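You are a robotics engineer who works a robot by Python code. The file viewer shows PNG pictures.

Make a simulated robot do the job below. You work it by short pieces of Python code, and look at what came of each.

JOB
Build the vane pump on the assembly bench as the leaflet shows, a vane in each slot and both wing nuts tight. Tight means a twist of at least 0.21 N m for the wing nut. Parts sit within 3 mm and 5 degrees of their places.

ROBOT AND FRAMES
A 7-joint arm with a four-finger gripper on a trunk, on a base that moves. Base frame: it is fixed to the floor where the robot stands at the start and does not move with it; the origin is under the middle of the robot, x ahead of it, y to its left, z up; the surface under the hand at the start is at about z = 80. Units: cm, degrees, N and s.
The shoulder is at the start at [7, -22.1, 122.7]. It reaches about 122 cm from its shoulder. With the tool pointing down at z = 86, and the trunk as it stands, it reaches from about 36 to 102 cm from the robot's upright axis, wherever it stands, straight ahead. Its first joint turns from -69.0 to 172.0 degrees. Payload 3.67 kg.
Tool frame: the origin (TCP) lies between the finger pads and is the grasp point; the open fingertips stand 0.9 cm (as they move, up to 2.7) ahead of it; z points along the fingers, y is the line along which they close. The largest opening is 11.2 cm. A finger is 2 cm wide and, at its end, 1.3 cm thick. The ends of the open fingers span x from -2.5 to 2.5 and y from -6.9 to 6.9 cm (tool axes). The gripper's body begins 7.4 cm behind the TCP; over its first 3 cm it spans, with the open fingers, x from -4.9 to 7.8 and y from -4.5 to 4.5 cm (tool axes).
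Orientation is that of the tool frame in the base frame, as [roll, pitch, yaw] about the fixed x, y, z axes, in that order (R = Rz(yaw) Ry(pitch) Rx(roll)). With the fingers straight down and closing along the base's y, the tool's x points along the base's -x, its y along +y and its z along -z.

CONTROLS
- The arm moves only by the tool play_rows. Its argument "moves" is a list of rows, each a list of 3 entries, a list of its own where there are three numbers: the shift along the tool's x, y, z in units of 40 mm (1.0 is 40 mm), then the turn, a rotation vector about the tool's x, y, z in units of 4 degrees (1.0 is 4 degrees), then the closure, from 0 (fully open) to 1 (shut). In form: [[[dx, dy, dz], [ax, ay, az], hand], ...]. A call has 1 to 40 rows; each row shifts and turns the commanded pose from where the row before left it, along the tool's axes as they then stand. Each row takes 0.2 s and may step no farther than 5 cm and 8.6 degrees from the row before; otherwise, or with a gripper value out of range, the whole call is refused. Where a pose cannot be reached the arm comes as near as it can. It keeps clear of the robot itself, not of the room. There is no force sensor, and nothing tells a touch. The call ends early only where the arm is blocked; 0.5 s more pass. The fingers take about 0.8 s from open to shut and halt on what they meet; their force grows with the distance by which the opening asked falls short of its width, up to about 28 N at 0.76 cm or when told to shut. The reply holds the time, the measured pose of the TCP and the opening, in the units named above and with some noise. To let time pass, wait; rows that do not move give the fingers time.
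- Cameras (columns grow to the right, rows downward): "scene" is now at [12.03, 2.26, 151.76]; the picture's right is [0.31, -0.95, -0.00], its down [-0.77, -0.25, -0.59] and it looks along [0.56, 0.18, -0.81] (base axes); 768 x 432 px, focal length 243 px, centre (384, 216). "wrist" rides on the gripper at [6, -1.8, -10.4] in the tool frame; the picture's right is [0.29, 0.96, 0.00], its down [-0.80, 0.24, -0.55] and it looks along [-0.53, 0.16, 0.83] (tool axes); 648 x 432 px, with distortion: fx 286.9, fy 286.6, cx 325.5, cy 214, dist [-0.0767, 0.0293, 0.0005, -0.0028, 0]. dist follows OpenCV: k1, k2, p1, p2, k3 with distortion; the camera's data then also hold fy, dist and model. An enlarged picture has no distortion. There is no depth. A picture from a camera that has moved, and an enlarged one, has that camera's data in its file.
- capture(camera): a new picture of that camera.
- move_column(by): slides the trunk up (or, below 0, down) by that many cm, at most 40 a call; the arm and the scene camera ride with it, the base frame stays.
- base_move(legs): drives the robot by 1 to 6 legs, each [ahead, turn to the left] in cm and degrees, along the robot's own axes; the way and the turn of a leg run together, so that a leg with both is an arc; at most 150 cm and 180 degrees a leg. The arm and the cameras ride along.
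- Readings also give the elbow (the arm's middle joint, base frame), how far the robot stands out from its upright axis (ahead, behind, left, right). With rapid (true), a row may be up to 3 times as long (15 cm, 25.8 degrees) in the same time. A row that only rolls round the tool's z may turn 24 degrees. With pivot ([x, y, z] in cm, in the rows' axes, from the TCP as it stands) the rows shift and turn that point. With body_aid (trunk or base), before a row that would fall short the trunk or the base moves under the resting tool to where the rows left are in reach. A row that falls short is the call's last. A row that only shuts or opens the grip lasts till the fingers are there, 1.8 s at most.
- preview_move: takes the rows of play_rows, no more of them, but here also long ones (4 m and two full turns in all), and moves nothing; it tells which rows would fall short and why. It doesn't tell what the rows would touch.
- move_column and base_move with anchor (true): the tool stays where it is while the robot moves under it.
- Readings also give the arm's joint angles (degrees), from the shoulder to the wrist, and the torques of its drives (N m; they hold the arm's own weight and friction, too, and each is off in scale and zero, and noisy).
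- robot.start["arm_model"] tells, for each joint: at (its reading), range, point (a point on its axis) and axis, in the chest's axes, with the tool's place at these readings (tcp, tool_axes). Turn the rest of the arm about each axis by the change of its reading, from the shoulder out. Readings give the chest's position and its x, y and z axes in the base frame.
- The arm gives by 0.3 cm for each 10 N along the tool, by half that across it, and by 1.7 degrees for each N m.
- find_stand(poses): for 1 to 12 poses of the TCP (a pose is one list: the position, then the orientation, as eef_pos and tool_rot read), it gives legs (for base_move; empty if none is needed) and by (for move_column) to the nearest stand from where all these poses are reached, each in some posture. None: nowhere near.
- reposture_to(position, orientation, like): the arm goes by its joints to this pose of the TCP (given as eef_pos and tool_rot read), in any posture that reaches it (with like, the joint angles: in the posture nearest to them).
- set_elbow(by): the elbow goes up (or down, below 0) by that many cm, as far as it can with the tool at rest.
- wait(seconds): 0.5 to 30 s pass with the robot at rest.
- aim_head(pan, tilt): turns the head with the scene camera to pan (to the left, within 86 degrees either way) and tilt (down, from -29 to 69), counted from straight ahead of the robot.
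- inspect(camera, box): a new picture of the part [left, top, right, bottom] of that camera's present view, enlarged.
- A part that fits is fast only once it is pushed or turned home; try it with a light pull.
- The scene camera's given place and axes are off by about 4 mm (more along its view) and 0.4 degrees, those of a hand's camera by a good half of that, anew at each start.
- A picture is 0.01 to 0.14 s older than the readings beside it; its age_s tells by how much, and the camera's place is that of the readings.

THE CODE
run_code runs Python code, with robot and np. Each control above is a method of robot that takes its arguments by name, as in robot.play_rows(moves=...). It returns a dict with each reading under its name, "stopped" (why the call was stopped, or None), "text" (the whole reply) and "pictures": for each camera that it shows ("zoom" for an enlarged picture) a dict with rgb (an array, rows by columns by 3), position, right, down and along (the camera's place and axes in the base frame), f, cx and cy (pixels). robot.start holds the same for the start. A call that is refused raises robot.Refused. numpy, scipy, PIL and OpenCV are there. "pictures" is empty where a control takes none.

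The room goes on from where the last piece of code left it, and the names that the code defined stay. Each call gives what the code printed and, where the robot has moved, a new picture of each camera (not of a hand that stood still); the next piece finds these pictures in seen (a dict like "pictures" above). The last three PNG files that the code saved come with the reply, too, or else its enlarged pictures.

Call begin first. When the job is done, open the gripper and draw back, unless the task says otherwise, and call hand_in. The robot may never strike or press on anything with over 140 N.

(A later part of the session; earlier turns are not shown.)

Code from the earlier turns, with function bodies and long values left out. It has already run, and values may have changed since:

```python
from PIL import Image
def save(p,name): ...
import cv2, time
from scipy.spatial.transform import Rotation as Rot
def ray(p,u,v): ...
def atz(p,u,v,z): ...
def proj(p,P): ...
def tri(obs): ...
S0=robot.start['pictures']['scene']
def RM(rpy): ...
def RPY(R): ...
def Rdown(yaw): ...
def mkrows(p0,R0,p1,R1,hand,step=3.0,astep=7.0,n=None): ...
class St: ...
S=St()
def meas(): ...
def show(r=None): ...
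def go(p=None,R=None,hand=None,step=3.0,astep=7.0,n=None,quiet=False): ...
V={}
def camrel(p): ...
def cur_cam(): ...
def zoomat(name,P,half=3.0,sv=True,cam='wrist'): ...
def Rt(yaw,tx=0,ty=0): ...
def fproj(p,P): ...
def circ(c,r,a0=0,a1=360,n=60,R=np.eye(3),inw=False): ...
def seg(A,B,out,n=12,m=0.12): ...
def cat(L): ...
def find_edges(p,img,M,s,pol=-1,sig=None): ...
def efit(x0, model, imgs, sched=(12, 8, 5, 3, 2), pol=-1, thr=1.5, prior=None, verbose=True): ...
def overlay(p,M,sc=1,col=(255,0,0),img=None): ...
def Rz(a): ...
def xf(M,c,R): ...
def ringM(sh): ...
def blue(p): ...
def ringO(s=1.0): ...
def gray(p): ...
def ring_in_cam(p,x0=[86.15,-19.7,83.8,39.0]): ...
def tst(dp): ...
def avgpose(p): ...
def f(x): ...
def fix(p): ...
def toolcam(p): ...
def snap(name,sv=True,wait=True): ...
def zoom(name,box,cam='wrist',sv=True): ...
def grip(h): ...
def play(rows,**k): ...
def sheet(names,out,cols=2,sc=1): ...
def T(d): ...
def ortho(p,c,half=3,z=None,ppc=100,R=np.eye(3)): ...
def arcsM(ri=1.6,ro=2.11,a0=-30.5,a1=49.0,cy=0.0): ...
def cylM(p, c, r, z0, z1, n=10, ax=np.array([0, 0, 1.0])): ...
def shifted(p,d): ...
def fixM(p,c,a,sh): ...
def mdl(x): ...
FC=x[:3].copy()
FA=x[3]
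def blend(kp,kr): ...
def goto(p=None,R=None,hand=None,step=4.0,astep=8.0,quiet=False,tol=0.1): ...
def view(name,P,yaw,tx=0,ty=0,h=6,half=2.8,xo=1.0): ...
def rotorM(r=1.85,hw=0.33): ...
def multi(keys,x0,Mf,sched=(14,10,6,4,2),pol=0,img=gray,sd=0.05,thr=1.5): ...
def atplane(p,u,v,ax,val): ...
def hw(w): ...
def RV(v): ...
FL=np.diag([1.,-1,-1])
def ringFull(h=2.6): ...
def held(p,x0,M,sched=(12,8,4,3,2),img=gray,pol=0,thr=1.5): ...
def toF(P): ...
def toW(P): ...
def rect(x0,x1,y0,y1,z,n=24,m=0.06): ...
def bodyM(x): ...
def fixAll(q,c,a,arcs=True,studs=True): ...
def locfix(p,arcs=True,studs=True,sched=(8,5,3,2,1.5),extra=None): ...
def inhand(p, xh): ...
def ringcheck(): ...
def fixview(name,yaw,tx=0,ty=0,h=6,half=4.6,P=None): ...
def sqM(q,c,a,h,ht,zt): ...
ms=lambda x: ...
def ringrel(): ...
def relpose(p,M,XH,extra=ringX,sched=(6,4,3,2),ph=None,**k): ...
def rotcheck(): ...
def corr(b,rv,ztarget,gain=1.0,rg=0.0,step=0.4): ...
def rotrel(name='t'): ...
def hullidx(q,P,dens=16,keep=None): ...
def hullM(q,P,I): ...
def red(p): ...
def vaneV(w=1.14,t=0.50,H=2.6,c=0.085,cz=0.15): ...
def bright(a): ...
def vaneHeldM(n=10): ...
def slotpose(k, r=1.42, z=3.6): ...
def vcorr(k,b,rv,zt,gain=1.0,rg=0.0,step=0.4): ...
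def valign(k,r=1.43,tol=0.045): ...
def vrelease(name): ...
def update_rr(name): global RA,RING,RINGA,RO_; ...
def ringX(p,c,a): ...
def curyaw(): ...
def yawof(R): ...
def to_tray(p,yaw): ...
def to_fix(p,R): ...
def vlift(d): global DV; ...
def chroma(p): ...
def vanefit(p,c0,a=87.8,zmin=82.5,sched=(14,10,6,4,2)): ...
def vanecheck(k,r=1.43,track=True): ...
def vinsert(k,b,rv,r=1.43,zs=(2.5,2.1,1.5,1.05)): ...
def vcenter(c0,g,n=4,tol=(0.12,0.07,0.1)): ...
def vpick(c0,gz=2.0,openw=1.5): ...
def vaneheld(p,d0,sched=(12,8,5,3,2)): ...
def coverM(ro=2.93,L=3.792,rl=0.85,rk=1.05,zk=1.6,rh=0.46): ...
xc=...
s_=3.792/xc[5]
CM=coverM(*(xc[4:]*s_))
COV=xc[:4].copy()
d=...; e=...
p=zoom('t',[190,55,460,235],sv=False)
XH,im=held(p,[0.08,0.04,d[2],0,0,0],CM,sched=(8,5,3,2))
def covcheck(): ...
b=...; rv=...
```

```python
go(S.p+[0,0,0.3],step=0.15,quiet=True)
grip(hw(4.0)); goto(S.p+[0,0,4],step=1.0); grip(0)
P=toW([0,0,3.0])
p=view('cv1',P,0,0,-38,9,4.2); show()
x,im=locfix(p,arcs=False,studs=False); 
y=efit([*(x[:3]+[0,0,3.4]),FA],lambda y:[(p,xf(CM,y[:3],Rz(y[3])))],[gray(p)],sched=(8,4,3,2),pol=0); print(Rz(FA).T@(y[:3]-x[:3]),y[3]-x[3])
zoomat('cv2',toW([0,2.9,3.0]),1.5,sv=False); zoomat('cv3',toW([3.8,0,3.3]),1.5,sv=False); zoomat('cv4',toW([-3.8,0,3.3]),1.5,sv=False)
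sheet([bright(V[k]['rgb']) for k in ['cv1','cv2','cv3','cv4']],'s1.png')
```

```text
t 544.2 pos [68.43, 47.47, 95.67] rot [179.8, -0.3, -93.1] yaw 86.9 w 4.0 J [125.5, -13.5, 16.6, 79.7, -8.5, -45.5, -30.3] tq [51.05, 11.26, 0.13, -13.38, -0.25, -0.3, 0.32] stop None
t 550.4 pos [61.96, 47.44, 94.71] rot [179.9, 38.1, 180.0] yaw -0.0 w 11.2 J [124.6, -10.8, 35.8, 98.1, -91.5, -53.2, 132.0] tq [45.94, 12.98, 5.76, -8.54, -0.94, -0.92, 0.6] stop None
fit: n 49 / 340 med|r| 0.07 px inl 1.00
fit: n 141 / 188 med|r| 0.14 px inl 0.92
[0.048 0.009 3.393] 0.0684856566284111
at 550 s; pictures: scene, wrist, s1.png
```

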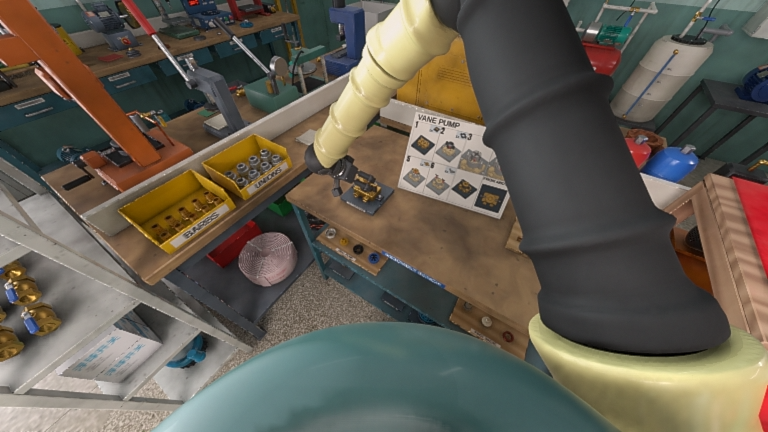

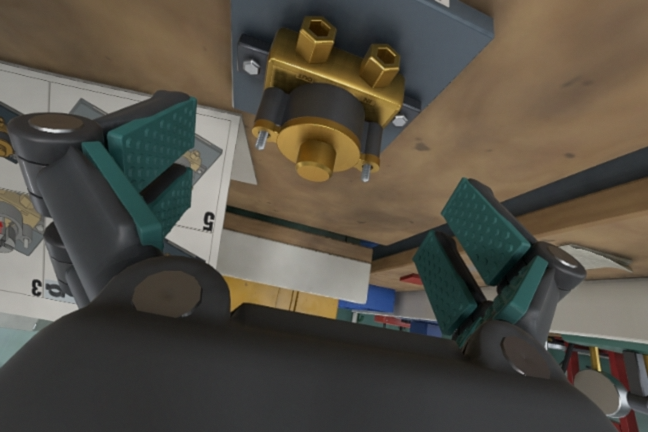

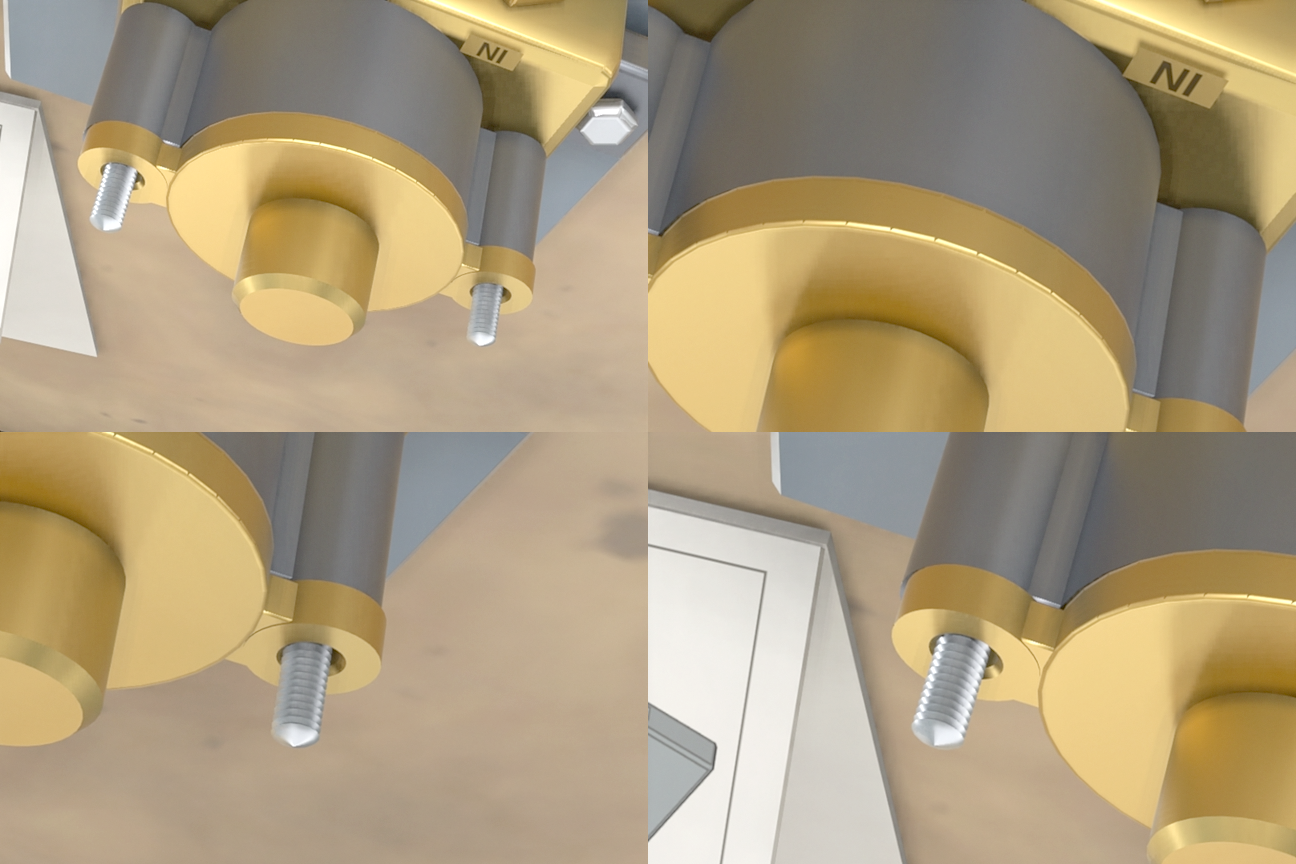

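```python
COVR=np.array([0.048,0.009,3.40])
pc=shifted(V['cv3'],FC+Rz(FA)@COVR-y[:3])
Rv=np.stack([Rz(FA)[:,0],[0,0,1],-Rz(FA)[:,1]],1)
def grid(im,ppc,half,st=0.5):
    im=im.copy()
    for v in np.arange(-half,half+.01,st):
        k=int((v+half)*ppc); c=(255,0,0) if abs(v)<1e-6 else (0,120,255)
        for j in range(0,im.shape[0],8): 
            if k<im.shape[0]: im[k,j]=c; im[j,k]=c
    return im
i1=grid(bright(ortho(pc,toW([3.792,0,3.9]),1.5,ppc=160,R=Rv)),160,1.5)
nk=['n1','n2','n3','n4']
def nutM(rh=0.5,ri=0.29,r1=1.12,r2=1.55,t=0.15,zw=0.8):
    return cat([circ((0,0,0),rh,25,155,16),circ((0,0,0),rh,205,335,16),circ((0,0,0),ri,n=24,inw=True),rect(r1,r2,-t,t,zw,6,0.2),rect(-r2,-r1,-t,t,zw,6,0.2)])
xn,M=multi(nk,[73.407,-19.583,82.11,46.0,0.5,0.29,1.12,1.55,0.15,0.81],lambda q,x:xf(nutM(*x[4:]),x[:3],Rz(x[3])),sched=(10,6,4,2))
NM=nutM(*xn[4:])
Rn=np.stack([Rz(xn[3])[:,0],[0,0,1],-Rz(xn[3])[:,1]],1)
q=M[1][0]; side=np.sign((q['position']-xn[:3])@Rz(xn[3])[:,1])
i2=grid(bright(ortho(q,xn[:3]+side*0.15*Rz(xn[3])[:,1],2,ppc=120,R=Rn)),120,2)
q=toolcam(V['f5']); i3=grid(bright(ortho(q,[2.5,0,1.5],2,ppc=120,R=np.array([[0,1,0],[0,0,-1],[1,0,0.]]).T)),120,2)
Image.fromarray(np.hstack([i1,i2,i3])).save('s1.png'); sheet([overlay(*m) for m in M],'s2.png')
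```

```text
fit: n 341 / 428 med|r| 0.18 px inl 0.93
[ 73.372 -19.564  82.003  46.353   0.6     0.336   1.092   1.582   0.15    0.802] shifts 0.1579901574148114
at 550 s; pictures: s1.png, s2.png
```

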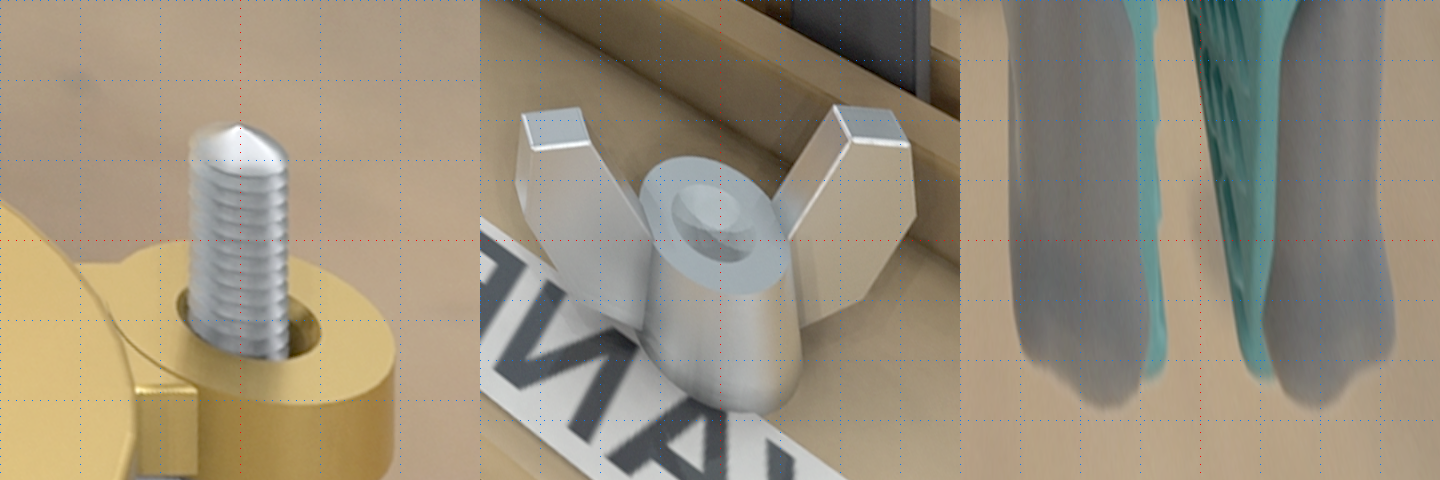

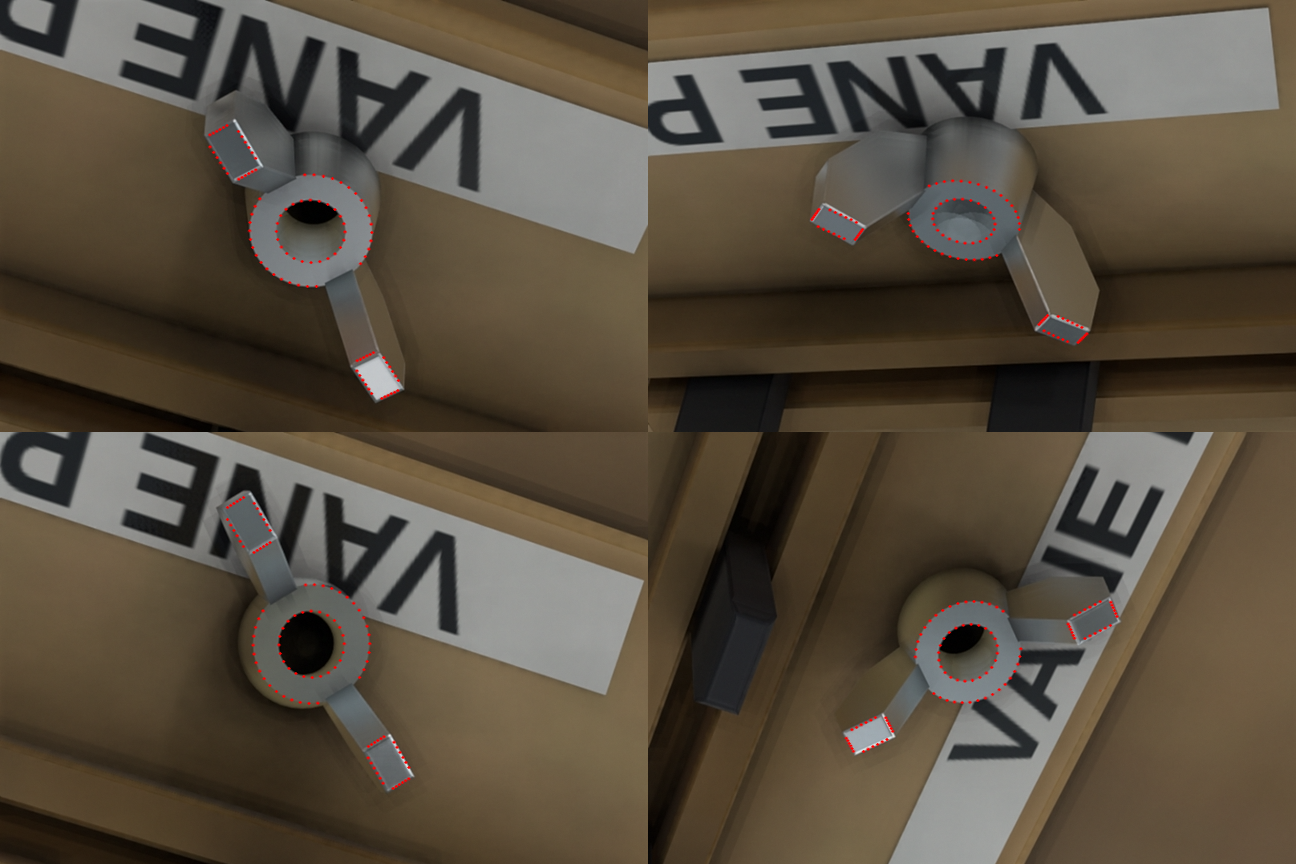

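```python
goto((62,44,99),0)
NA=np.array([73.39,-19.57,82.08,46.3])
def nutfit(p,n0,sched=(16,10,6,4,2)):
    x=efit([n0[0],n0[1],n0[3]],lambda x:[(p,xf(NM,np.array([x[0],x[1],n0[2]]),Rz(x[2])))],[gray(p)],sched=sched,pol=0,thr=2,prior=lambda x:(x-n0[[0,1,3]])*[2,2,0.05])
    n=np.array([x[0],x[1],n0[2],x[2]]); return n,overlay(p,xf(NM,n[:3],Rz(n[3])))
def ncenter(n0,g,tol=(0.08,0.08,0.08),n=4):
    for it in range(n):
        snap('tf',False); p=zoomat('t',n0[:3],2.2,sv=False)
        x,im=nutfit(p,n0); d=p['RT'].T@(x[:3]-p['T']); da=(x[3]-yawof(p['RT'])+90)%180-90
        print(x,'in tool',d,'angle',round(da,2),'T',p['T'])
        assert np.linalg.norm(x[:2]-n0[:2])<0.35
        if ((np.abs(d-g)<tol).all() and abs(da)<1) or it==n-1: break
        go(S.p+p['RT']@(d-g)*0.8,Rz(da*0.8)@S.R,quiet=True,step=0.5)
    Image.fromarray(im).save('s1.png')
    return x,d
g=np.array([-0.75,0.04,3.0]); R=Rdown(NA[3])
grip(hw(3.0)); to_tray(NA[:3]-R@g+[0,0,1.5],NA[3])
NA,d=ncenter(NA,g+[0,0,1.0],tol=(0.1,0.1,0.15))
```

```text
t 552.0 pos [62.04, 44.12, 99.02] rot [179.9, 0.1, -179.7] yaw 0.3 w 11.2 J [117.3, 10.9, 50.7, 92.3, -60.1, -59.1, 93.2] tq [51.06, 4.48, 13.59, -8.68, -0.3, -0.45, 0.55] stop None
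t 565.3 pos [72.97, -20.33, 86.53] rot [-180.0, 0.0, -133.8] yaw 46.2 w 2.98 J [145.9, 88.1, 16.0, 118.4, -97.6, -73.3, 14.2] tq [18.24, -34.04, 16.5, 0.73, -0.24, 0.08, 0.79] stop None
fit: n 61 / 107 med|r| 0.22 px inl 0.93
[ 73.399 -19.535  82.08   46.091] in tool [-0.86   0.171  4.416] angle -0.19 T [ 72.924 -20.283  86.494]
fit: n 68 / 107 med|r| 0.17 px inl 0.96
[ 73.486 -19.6    82.08   45.293] in tool [-0.722  0.057  4.104] angle -1.0 T [ 73.026 -20.168  86.183]
at 567 s; pictures: scene, wrist, s1.png
```

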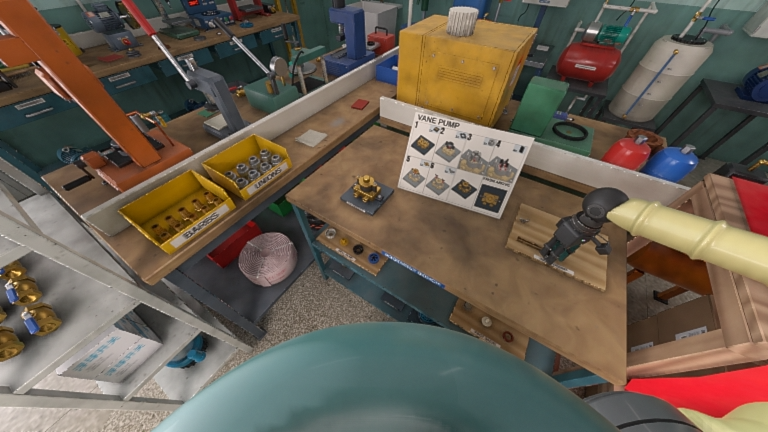

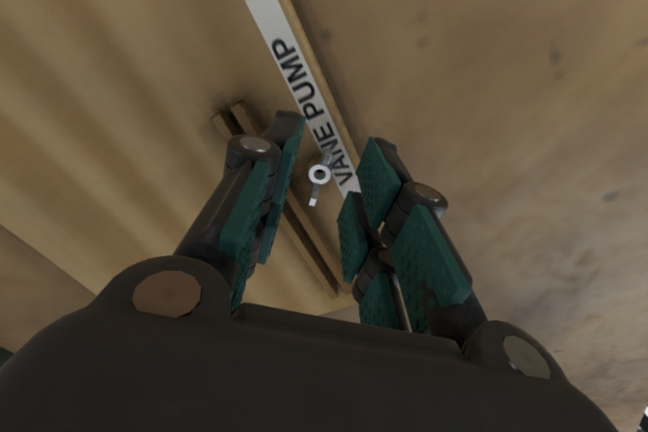

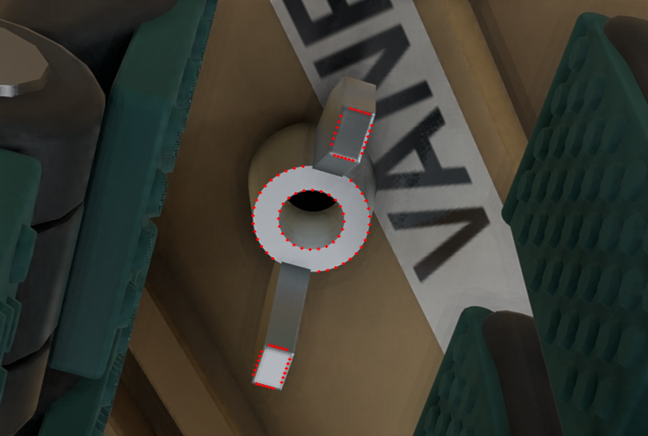

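```python
print(S.r['elbow'])
go(S.p+[0,0,4],quiet=True)
S.r=robot.set_elbow(by=30); print(S.r['elbow'],S.r['joint angles'])
NA[3]=46.0
goto(NA[:3]-Rdown(46.0)@g+[0,0,1.3],46.0,step=1.0)
grip(hw(1.6))
NA,d=ncenter(NA,g+[0,0,1.1],tol=(0.1,0.1,0.12))
go(S.p+S.R@(d-g-[0,0,0.08])*[0.5,0.5,1],step=0.25,quiet=True)
NA,d=ncenter(NA,g+[0,0,0.03],tol=(0.12,0.08,0.07))
```

```text
[47.92, -57.94, 123.52]
[46.12, -58.68, 121.79] [149.0, 90.7, 18.4, 119.5, -96.9, -79.2, 13.7]
t 571.0 pos [72.99, -20.26, 86.16] rot [-180.0, 0.0, -133.8] yaw 46.2 w 2.98 J [145.3, 87.3, 15.3, 118.2, -97.5, -71.8, 14.5] tq [18.0, -33.62, 17.1, 0.98, -0.31, -0.14, 0.44] stop None
fit: n 77 / 107 med|r| 0.22 px inl 0.91
[ 73.442 -19.518  82.08   46.236] in tool [-0.728  0.115  4.217] angle 0.02 T [ 73.024 -20.13   86.296]
fit: n 71 / 107 med|r| 0.09 px inl 1.00
[ 73.444 -19.557  82.08   46.18 ] in tool [-0.674  0.142  3.15 ] angle -0.01 T [ 73.081 -20.144  85.23 ]
fit: n 73 / 107 med|r| 0.28 px inl 0.92
[ 73.363 -19.578  82.08   46.15 ] in tool [-0.71   0.077  3.023] angle -0.09 T [ 72.927 -20.15   85.102]
at 575 s; pictures: scene, wrist, s1.png
```

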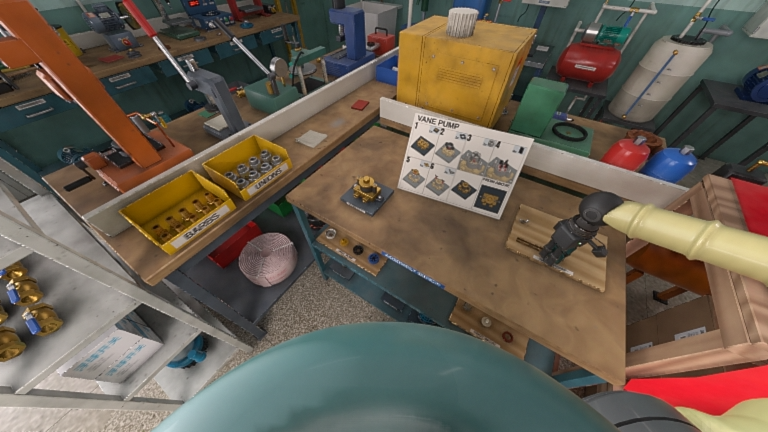

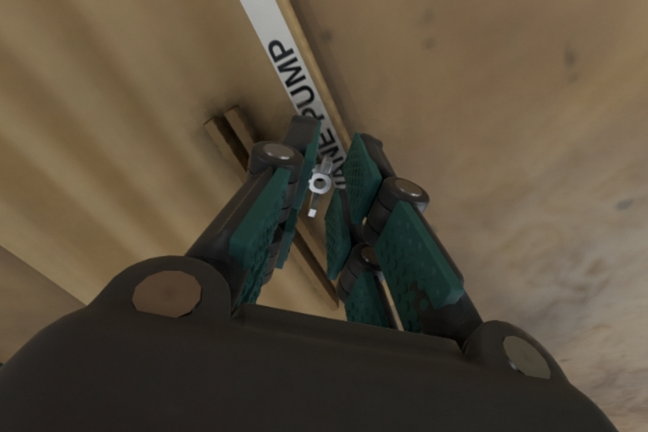

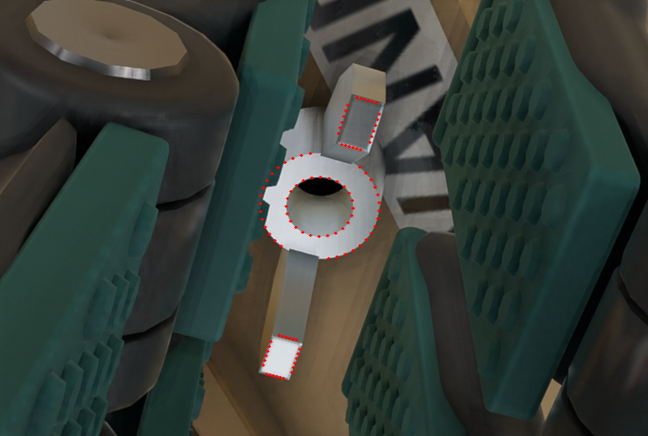

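```python
print(grip(hw(0.8)),grip(1.0))
snap('tf',False); a=zoom('t',[270,145,378,217],sv=False)
go(S.p+[0,0,1],step=0.3,quiet=True); go(S.p+[0,0,4],step=1.5)
snap('tf',False); b_=zoom('t2',[270,145,378,217],sv=False)
q=toolcam(b_)
sheet([bright(a['rgb']),overlay(q,xf(NM,d*[1,0,1]+[0,0.04,0],FL),img=bright(b_['rgb']))],'s1.png')
zoomat('sc',S.p+[0,0,-3],3,cam='scene')
print(tri([(S0,678,253),(seen['scene'],765,333)]) if 0 else '')
```

```text
0.72 0.31
t 578.7 pos [72.74, -20.17, 90.07] rot [179.9, 0.0, -133.7] yaw 46.3 w 0.31 J [149.5, 91.0, 18.1, 119.6, -97.0, -79.5, 13.6] tq [16.66, -34.83, 17.81, 0.48, -0.31, -0.18, 0.62] stop None
at 579 s; pictures: scene, wrist, s1.png, sc.png
```

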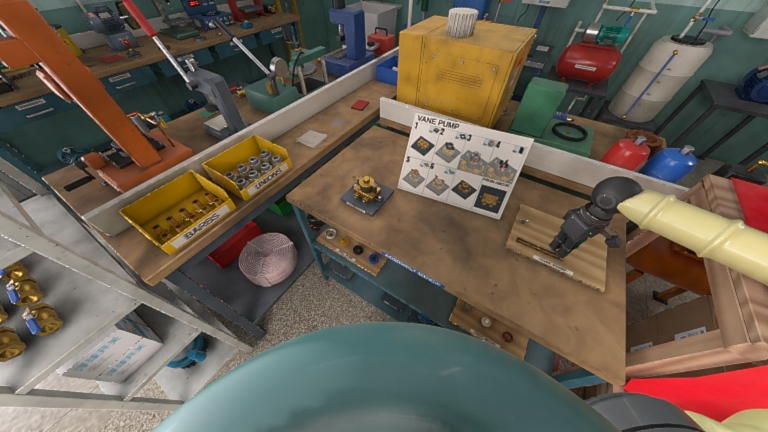

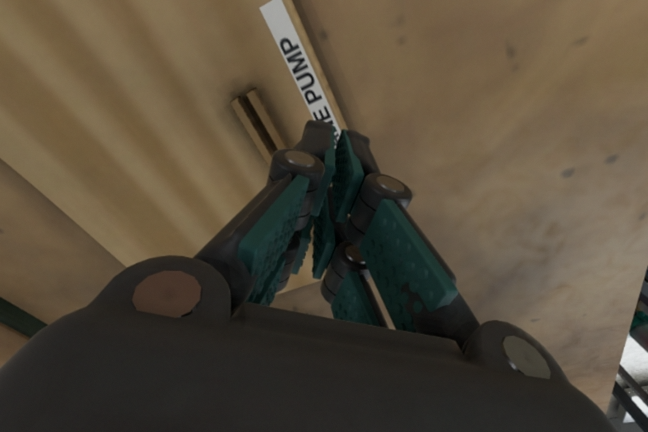

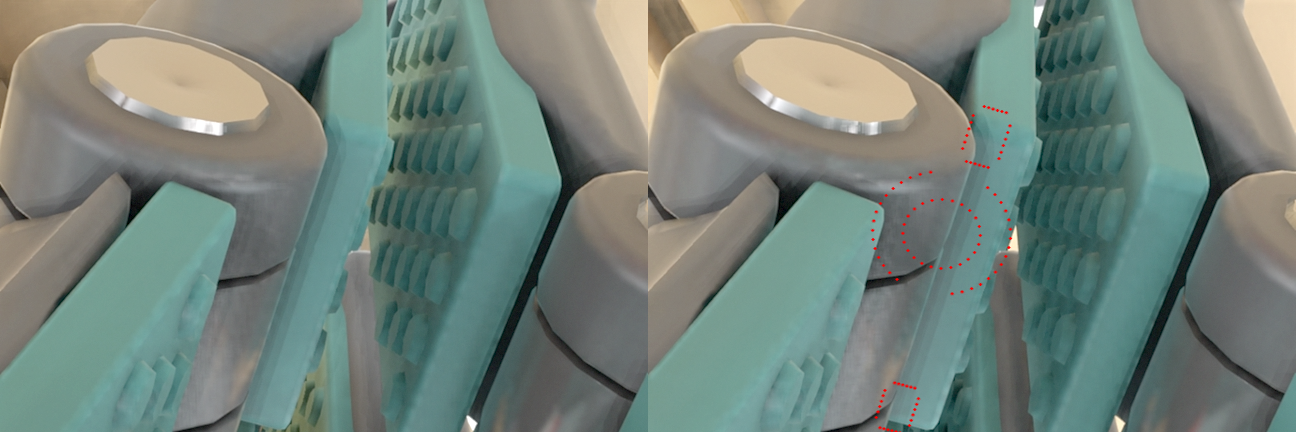

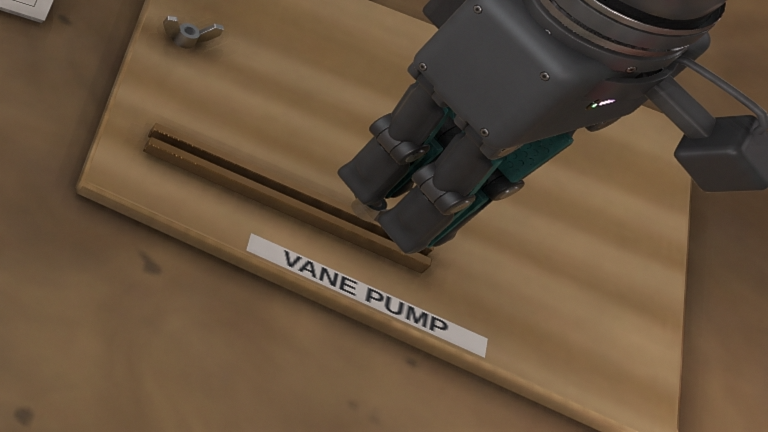

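```python
DN=d*[1,0,1]+[0,0.04,0]
goto((84,-24,91),46)
S.r=robot.set_elbow(by=25); print(S.r['elbow'],S.r['joint angles'])
goto((84,-24,85.8),46,step=1.2)
snap('tf',False); z=V['tf']['T'][2]; print(z)
go(S.p+[0,0,82.08+DN[2]-z-0.03],step=0.2,quiet=True); snap('tf',False); p=V['tf']; print(p['T'],S.r['joint torques'])
NA=np.array([*(p['T']+p['RT']@DN)[:2],82.08,yawof(p['RT'])])
print(grip(hw(1.8)))
snap('tf',False); p=zoomat('t',NA[:3],2.2,sv=False)
x,im=nutfit(p,NA); d=p['RT'].T@(x[:3]-p['T']); print('expected',NA,'found',x,'in tool',d,DN); Image.fromarray(im).save('s1.png')
```

```text
t 580.3 pos [84.11, -24.13, 91.18] rot [179.8, 0.1, -133.8] yaw 46.2 w 0.31 J [143.3, 78.8, 18.1, 103.0, -85.0, -69.3, 1.2] tq [24.17, -35.5, 18.03, -2.33, -0.17, -0.28, 0.63] stop None
[57.59, -28.78, 153.72] [141.5, 35.9, -20.6, 103.0, -24.9, -29.7, -33.3]
t 584.5 pos [84.04, -24.0, 85.8] rot [179.9, 0.1, -133.8] yaw 46.2 w 0.31 J [135.4, 37.3, -18.3, 101.4, -25.2, -26.0, -32.9] tq [36.56, -24.53, 2.68, -7.73, -0.33, -0.07, 0.75] stop None
85.76299680880479
[ 84.051 -23.924  85.108] [36.84, -22.35, 3.22, -9.23, -0.21, -0.13, 0.51]
1.79
fit: n 69 / 107 med|r| 0.22 px inl 0.90
expected [ 84.51  -23.376  82.08   46.242] found [ 84.502 -23.374  82.08   46.232] in tool [-0.651  0.042  2.987] [-0.71   0.04   3.023]
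at 588 s; pictures: scene, wrist, s1.png
```

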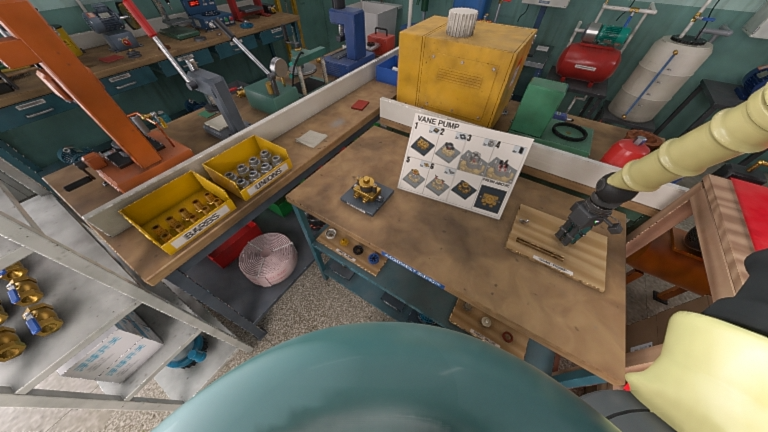

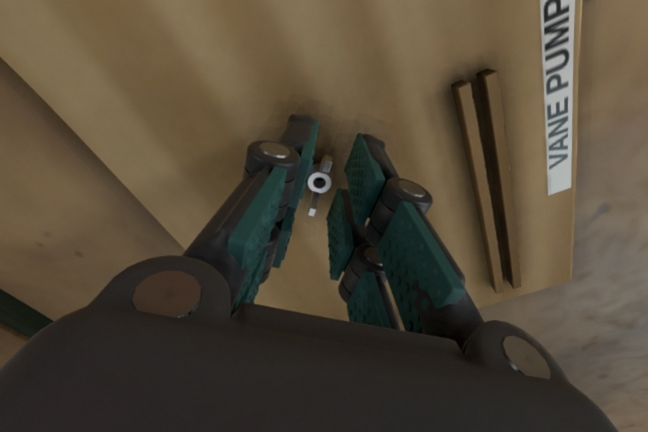

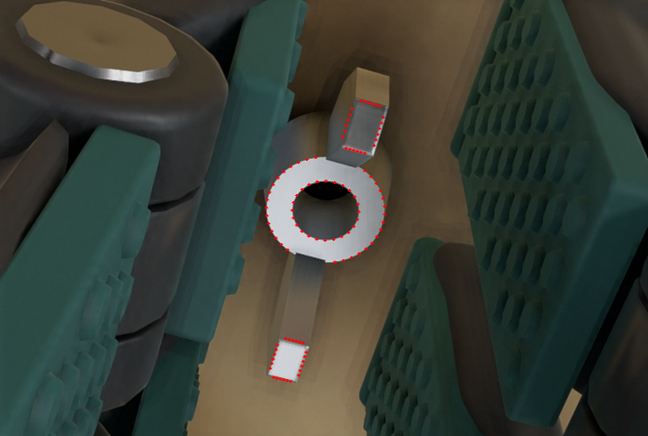

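```python
g=np.array([-0.75,0.04,2.80]); NA=x
go(S.p+S.R@(d-g),step=0.2,quiet=True)
NA,d=ncenter(NA,g,tol=(0.07,0.07,0.06),n=5)
print(grip(hw(0.8)),grip(1.0))
assert 0.2<S.r['width']<0.4
DN=d*[1,0,1]+[0,0.04,0]; NH=0.8
go(S.p+[0,0,1],step=0.3,quiet=True); go(S.p+[0,0,4],step=1.5)
STUD={'OUT':np.array([-3.792,0,0]),'IN':np.array([3.792,0,0])}
def nutpose(st,yaw,zb,dn=None):
    dn=DN if dn is None else dn
    R=Rdown(yaw); return toW(STUD[st]+[0,0,zb+NH])-R@dn,R
tp,R=nutpose('OUT',205,6.5)
to_fix(tp,R); print(S.r['text'])
```

```text
fit: n 73 / 107 med|r| 0.22 px inl 0.93
[ 84.478 -23.48   82.08   46.348] in tool [-0.792  0.015  2.839] angle 0.42 T [ 83.934 -24.058  84.919]
0.82 0.33
t 592.4 pos [83.89, -24.04, 89.89] rot [-179.9, 0.1, -134.1] yaw 45.9 w 0.33 J [140.2, 35.9, -20.3, 103.0, -24.7, -28.5, -32.9] tq [34.21, -25.58, 3.89, -9.36, -0.29, -0.39, 0.68] stop None
t 603.8 pos [68.91, 43.88, 95.31] rot [179.7, 0.1, 25.0] yaw -155.0 w 0.33 J [116.5, 7.5, 41.6, 84.3, -51.8, -54.5, -122.8] tq [52.79, 4.66, 11.87, -9.57, -0.32, -0.26, 0.64] stop None
t: 603.8
eef_pos: [68.91, 43.88, 95.31]
tool_rot: [179.7, 0.1, 25.0]
width: 0.33
joint angles: [116.5, 7.5, 41.6, 84.3, -51.8, -54.5, -122.8]
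joint torques: [52.79, 4.66, 11.87, -9.57, -0.32, -0.26, 0.64]
elbow: [60.64, 4.39, 143.51]
joints allow a turn about the tool's z of: [200.0, -60.0]
trunk travel left (down, up): [-67.8, 16.2]
robot x, y, heading: [-0.12, 0.23, 30.1]
stands out: [90.5, 28.0, 30.0, 35.6]
chest position: [0.02, 0.06, 122.95]
chest axes: [[0.8651, 0.5016, 0.0], [-0.5016, 0.8651, 0.0002], [0.0001, -0.0002, 1.0]]
head pan, tilt: [0.0, 50.1]
at 604 s; pictures: scene, wrist, s1.png
```

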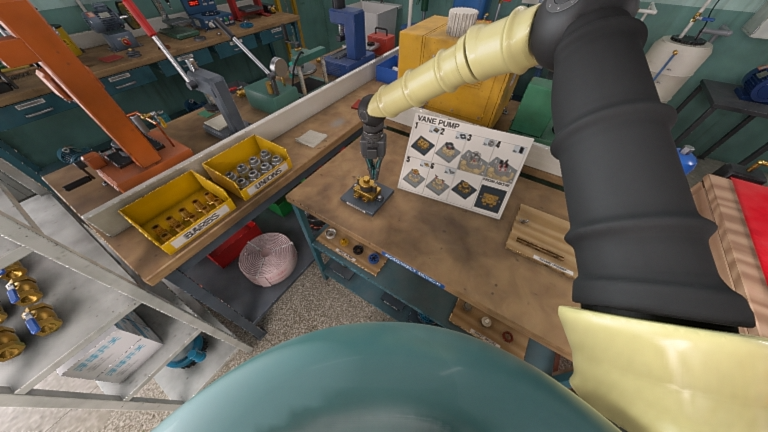

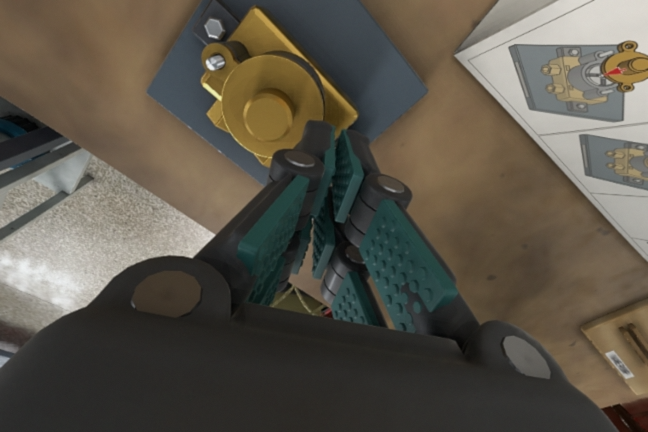

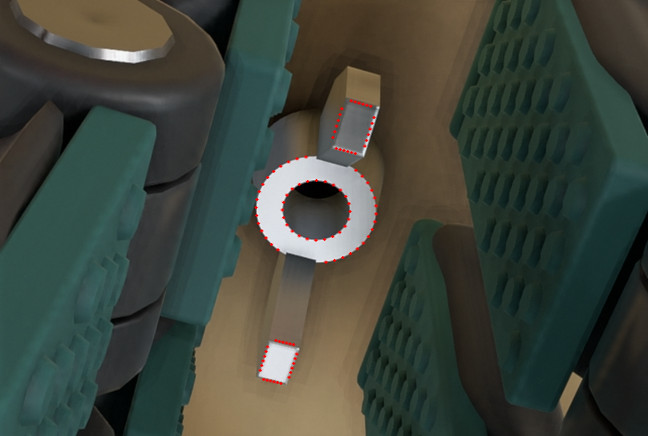

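```python
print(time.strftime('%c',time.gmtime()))
def coverX(p,c,a): return xf(CM,c+Rz(a)@COVR,Rz(a+0.05))
def rows_path(poses,hand):
    rows=[];p0,R0=S.p,S.R
    for p1,R1 in poses:
        rows+=mkrows(p0,R0,p1,R1,hand,n=1); p0,R0=p1,R1
    return rows
def turn(da,dz=0.0,dn=None,astep=8.0,dxy=(0,0)):
    # turn about the vertical through the nut; da<0 is clockwise from above
    dn=DN if dn is None else dn
    P=S.p+S.R@dn; n=max(1,int(np.ceil(abs(da)/astep))); poses=[]
    for i in range(1,n+1):
        R=Rz(da*i/n)@S.R; poses.append((P+np.array([dxy[0],dxy[1],dz])*i/n-R@dn,R))
    rows=rows_path(poses,S.hand); S.p,S.R=poses[-1]; play(rows)
    if S.fail: raise RuntimeError('fell short')
def tq(n=8):
    a=np.array([robot.wait(seconds=0.5)['joint torques'] for i in range(n)]); return a.mean(0)
def nutcheck(st,dn=None,sv=False,pr=True):
    dn=DN if dn is None else dn
    snap('tf',False); p=zoom('t',[130,0,520,260],sv=False)
    x,im=locfix(p,arcs=False,studs=False,extra=coverX,sched=(6,4,3,2,1.5))
    b=Rz(x[3]).T@(p['T']+p['RT']@(dn+[0,0,NH])-x[:3])-STUD[st]
    tl=Rz(x[3]).T@(-p['RT'][:,2])
    if pr: print('yaw %.1f'%yawof(p['RT']),'nut bottom',b,'cmd z %.2f'%((S.p+S.R@(dn+[0,0,NH]))[2]-FC[2]),'tilt',np.degrees(tl[:2]),'fix',x-[*FC,FA],'w',S.r['width'],'tq',S.r['joint torques'])
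    if sv: Image.fromarray(im).save('s1.png')
    return b,tl
import io,contextlib
_efit=efit
def efit(*a,**k):
    k['verbose']=False; return _efit(*a,**k)
nutcheck('OUT')
for i in range(6):
    turn(-40); nutcheck('OUT',sv=(i==2)); print('   mean tq',tq(6))
turn(240); nutcheck('OUT'); print('   mean tq',tq(6))
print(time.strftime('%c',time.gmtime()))
```

```text
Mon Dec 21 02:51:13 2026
yaw 205.1 nut bottom [-0.07   0.098  6.503] cmd z 6.49 tilt [ 0.28  -0.004] fix [-0.024 -0.022 -0.026 -0.421] w 0.33 tq [53.0, 4.62, 11.45, -9.84, -0.28, -0.13, 0.57]
yaw 164.9 nut bottom [-0.067 -0.048  6.511] cmd z 6.49 tilt [ 0.232 -0.043] fix [-0.017  0.069 -0.018 -0.033] w 0.33 tq [53.38, 5.75, 10.13, -10.82, -0.5, -0.21, 0.61]
   mean tq [ 52.993   5.017   9.222 -10.757  -0.338  -0.193   0.61 ]
yaw 125.3 nut bottom [-0.034 -0.039  6.506] cmd z 6.49 tilt [0.411 0.   ] fix [-0.038 -0.09   0.031 -0.034] w 0.33 tq [52.46, 7.23, 6.56, -11.21, -0.28, -0.3, 0.5]
   mean tq [ 52.207   6.805   6.812 -11.375  -0.318  -0.235   0.615]
yaw 85.0 nut bottom [ 0.304 -0.006  6.378] cmd z 6.49 tilt [-0.048 -0.257] fix [ 0.013 -0.188  0.083 -0.22 ] w 0.33 tq [50.25, 9.14, 3.46, -11.66, -0.36, -0.07, 0.6]
   mean tq [ 50.803   9.112   3.63  -11.695  -0.337  -0.185   0.637]
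yaw 45.3 nut bottom [-0.007 -0.085  6.515] cmd z 6.49 tilt [ 0.055 -0.364] fix [-0.033 -0.054  0.029  0.031] w 0.33 tq [49.19, 12.18, 0.5, -12.22, -0.34, -0.18, 0.67]
   mean tq [ 50.262  11.467  -0.182 -12.257  -0.253  -0.22    0.598]
yaw 5.1 nut bottom [ 0.164 -0.181  6.321] cmd z 6.49 tilt [0.014 0.031] fix [-0.094 -0.255  0.194 -0.121] w 0.33 tq [49.87, 12.25, -0.61, -11.64, -0.2, -0.1, 0.56]
   mean tq [ 49.492  12.055  -0.797 -12.315  -0.263  -0.173   0.603]
yaw -35.1 nut bottom [-0.122  0.021  6.732] cmd z 6.49 tilt [ 0.191 -0.125] fix [ 0.012 -0.001 -0.162 -0.049] w 0.33 tq [50.07, 11.41, -0.03, -12.12, -0.34, -0.24, 0.58]
   mean tq [ 49.498  12.51   -0.452 -12.043  -0.283  -0.217   0.602]
yaw 204.9 nut bottom [-0.021  0.001  6.499] cmd z 6.49 tilt [ 0.149 -0.125] fix [-0.002 -0.016 -0.067 -0.339] w 0.33 tq [53.97, 2.41, 14.79, -6.43, -0.3, -0.15, 0.59]
   mean tq [54.277  2.38  15.252 -7.862 -0.263 -0.255  0.607]
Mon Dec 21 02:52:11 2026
at 644 s; pictures: scene, wrist, s1.png
```

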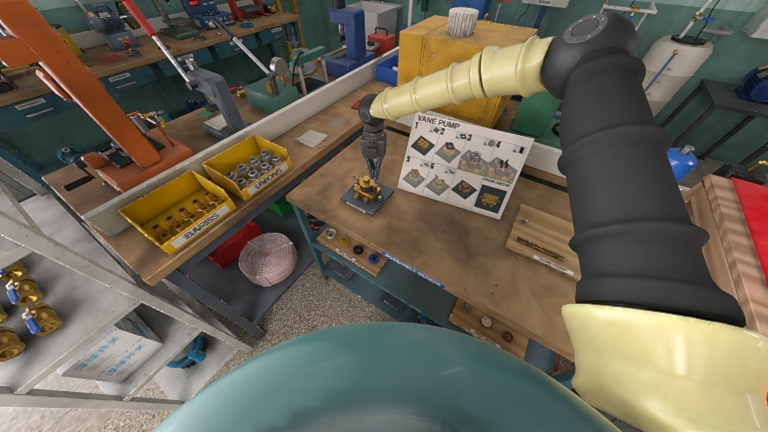

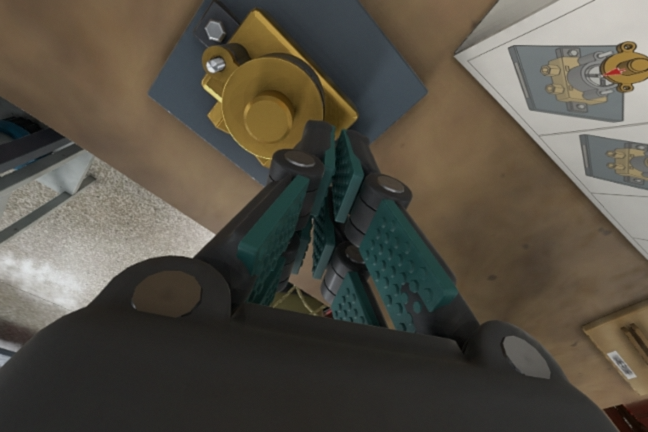

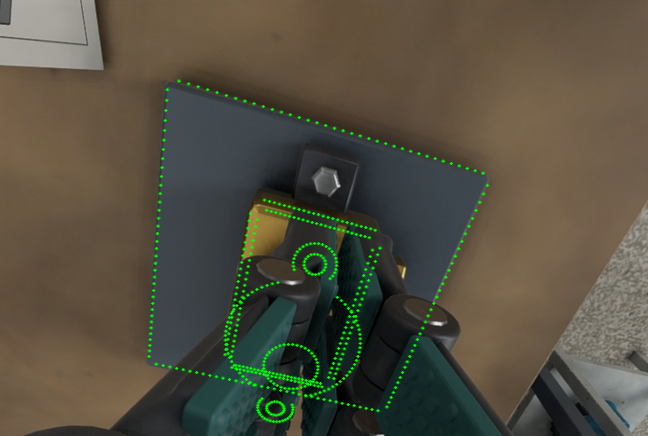

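```python
TQ0=0.61
def ncorr(b,tl,zt,gain=1.0,rg=0.0,step=0.3,dn=None):
    dn=DN if dn is None else dn
    dp=Rz(FA)@np.array([-b[0]*gain,-b[1]*gain,zt-b[2]])
    Rn=RV(Rz(FA)@np.degrees(np.cross(tl,[0,0,1]))*rg)@S.R
    go(S.p+dp+(S.R-Rn)@dn,Rn,step=step,quiet=True)
b,tl=nutcheck('OUT'); ncorr(b,tl,4.95,0.8,0.7); b,tl=nutcheck('OUT')
for it in range(4):
    if np.hypot(*b[:2])<0.06: break
    ncorr(b,tl,4.85,0.7); b,tl=nutcheck('OUT')
zoomat('sc',toW(STUD['OUT']+[0,0,4.5]),2,cam='scene')
for dz in [-0.35,-0.2,-0.2]:
    go(S.p+[0,0,dz],step=0.1,quiet=True); b,tl=nutcheck('OUT',sv=True); print('  ',tq(4))
zoomat('sc2',toW(STUD['OUT']+[0,0,4.5]),2,cam='scene')
```

```text
yaw 204.9 nut bottom [-0.024 -0.007  6.51 ] cmd z 6.49 tilt [ 0.145 -0.126] fix [-0.012 -0.021 -0.073 -0.312] w 0.33 tq [54.15, 2.38, 14.29, -7.78, -0.31, -0.23, 0.52]
yaw 204.8 nut bottom [0.042 0.035 4.931] cmd z 4.93 tilt [ 0.099 -0.198] fix [-0.084 -0.068 -0.017 -0.123] w 0.33 tq [55.8, 2.86, 14.38, -7.04, -0.19, -0.22, 0.54]
yaw 204.8 nut bottom [-0.1    0.     4.609] cmd z 4.58 tilt [-0.014 -0.172] fix [-0.13  -0.042 -0.067 -0.205] w 0.33 tq [53.79, 3.77, 13.24, -7.17, -0.17, -0.4, 0.66]
   [53.278  2.808 14.713 -6.773 -0.158 -0.532  0.585]
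yaw 204.7 nut bottom [-0.051 -0.011  4.527] cmd z 4.38 tilt [-0.143  0.029] fix [ 0.031 -0.054  0.049 -0.306] w 0.33 tq [51.48, 0.86, 13.67, -5.17, 0.19, -0.89, 0.54]
   [53.432  1.925 13.457 -5.387  0.258 -0.87   0.597]
yaw 204.8 nut bottom [-0.058 -0.02   4.316] cmd z 4.18 tilt [-0.074  0.026] fix [-0.007 -0.054 -0.052 -0.299] w 0.33 tq [52.91, 1.69, 14.58, -5.85, 0.06, -0.62, 0.53]
   [53.115  2.212 14.312 -6.     0.143 -0.738  0.642]
at 657 s; pictures: scene, wrist, sc.png, s1.png, sc2.png
```

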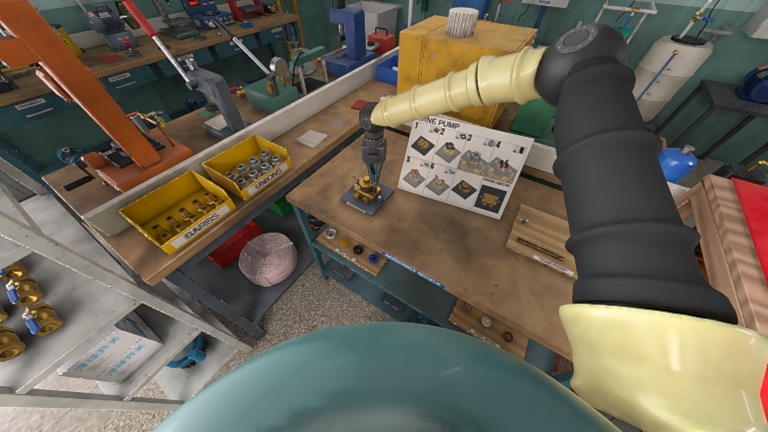

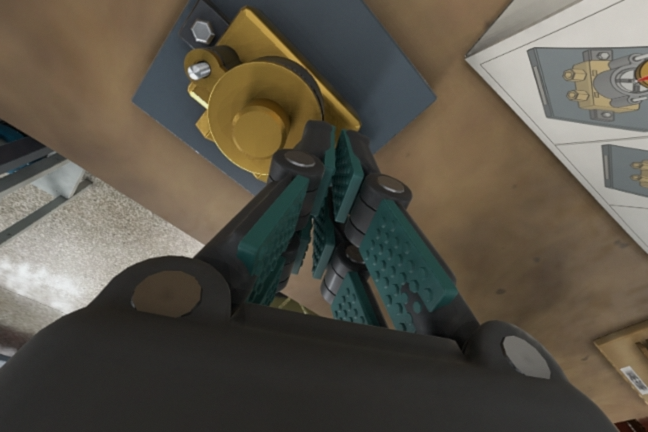

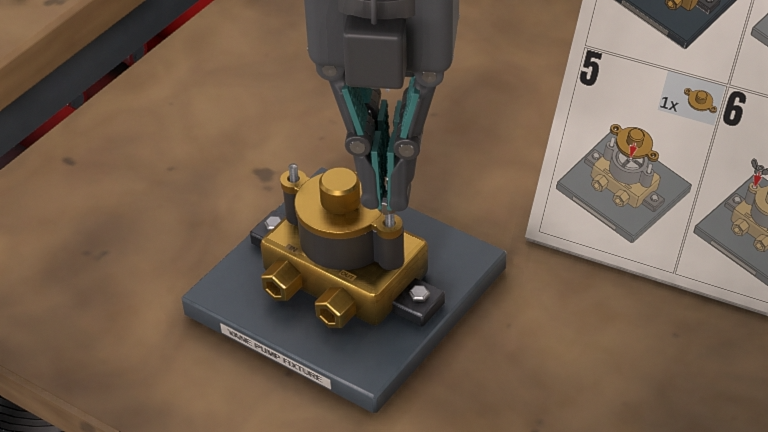

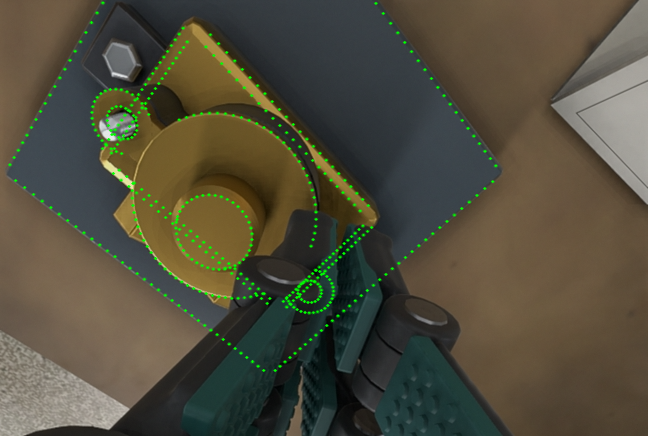

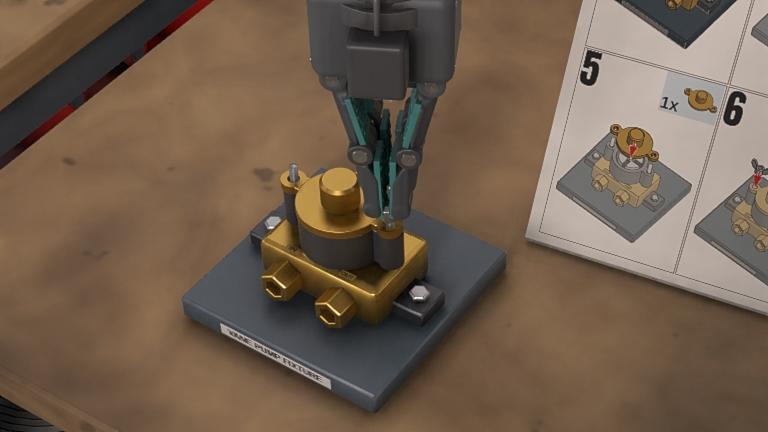

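```python
AM=robot.start['arm_model']
def jac(r):
    q=np.array(r['joint angles'])-np.array(AM['at']); Ra=np.eye(3); ta=np.zeros(3); ax=[];pt=[]
    for i in range(7):
        a=Ra@np.array(AM['axis'][i]); o=Ra@np.array(AM['point'][i])+ta; ax.append(a); pt.append(o)
        Ri=RV(a/np.linalg.norm(a)*q[i]); Ra=Ri@Ra; ta=Ri@(ta-o)+o
    Cx=np.array(r['chest axes']).T; c=np.array(r['chest position'])
    return np.array(ax)@Cx.T,np.array(pt)@Cx.T+c,Cx@(Ra@np.array(AM['tcp'])+ta)+c
SD=np.array([.7,.7,.7,.6,.1,.11,.07])
def wrench(t,t0,dn=None):
    dn=DN if dn is None else dn
    ax,pt,tcp=jac(S.r); P=tcp+RM(S.r['tool_rot'])@(dn+[0,0,0.4])
    A=np.hstack([np.cross(ax,(P-pt)/100),ax[:,2:3]])
    w=np.linalg.lstsq(A/SD[:,None],-(t-t0)/SD,rcond=None)[0]
    return np.array([*(Rz(FA).T@w[:3]),w[3]])   # force on the hand in fixture axes, moment about up
print(jac(S.r)[2],S.r['eef_pos'])
B205=np.array([55.0,2.6,14.9,-7.5,-0.27,-0.24,0.61])
print(wrench(tq(8),B205))
go(S.p+[0,0,-0.15],step=0.1,quiet=True); b,tl=nutcheck('OUT'); print(wrench(tq(8),B205))
```

```text
[68.919 43.874 93.218] [69.07, 43.85, 93.13]
[ 2.004 -1.998  1.227 -0.011]
yaw 204.9 nut bottom [-0.064 -0.042  4.128] cmd z 4.03 tilt [ 0.137 -0.159] fix [-0.024 -0.111 -0.045 -0.134] w 0.33 tq [54.12, 1.86, 15.02, -7.35, -0.32, -0.09, 0.61]
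[0.002 0.027 0.544 0.018]
at 666 s; pictures: scene, wrist, 1416_zoom.png
```

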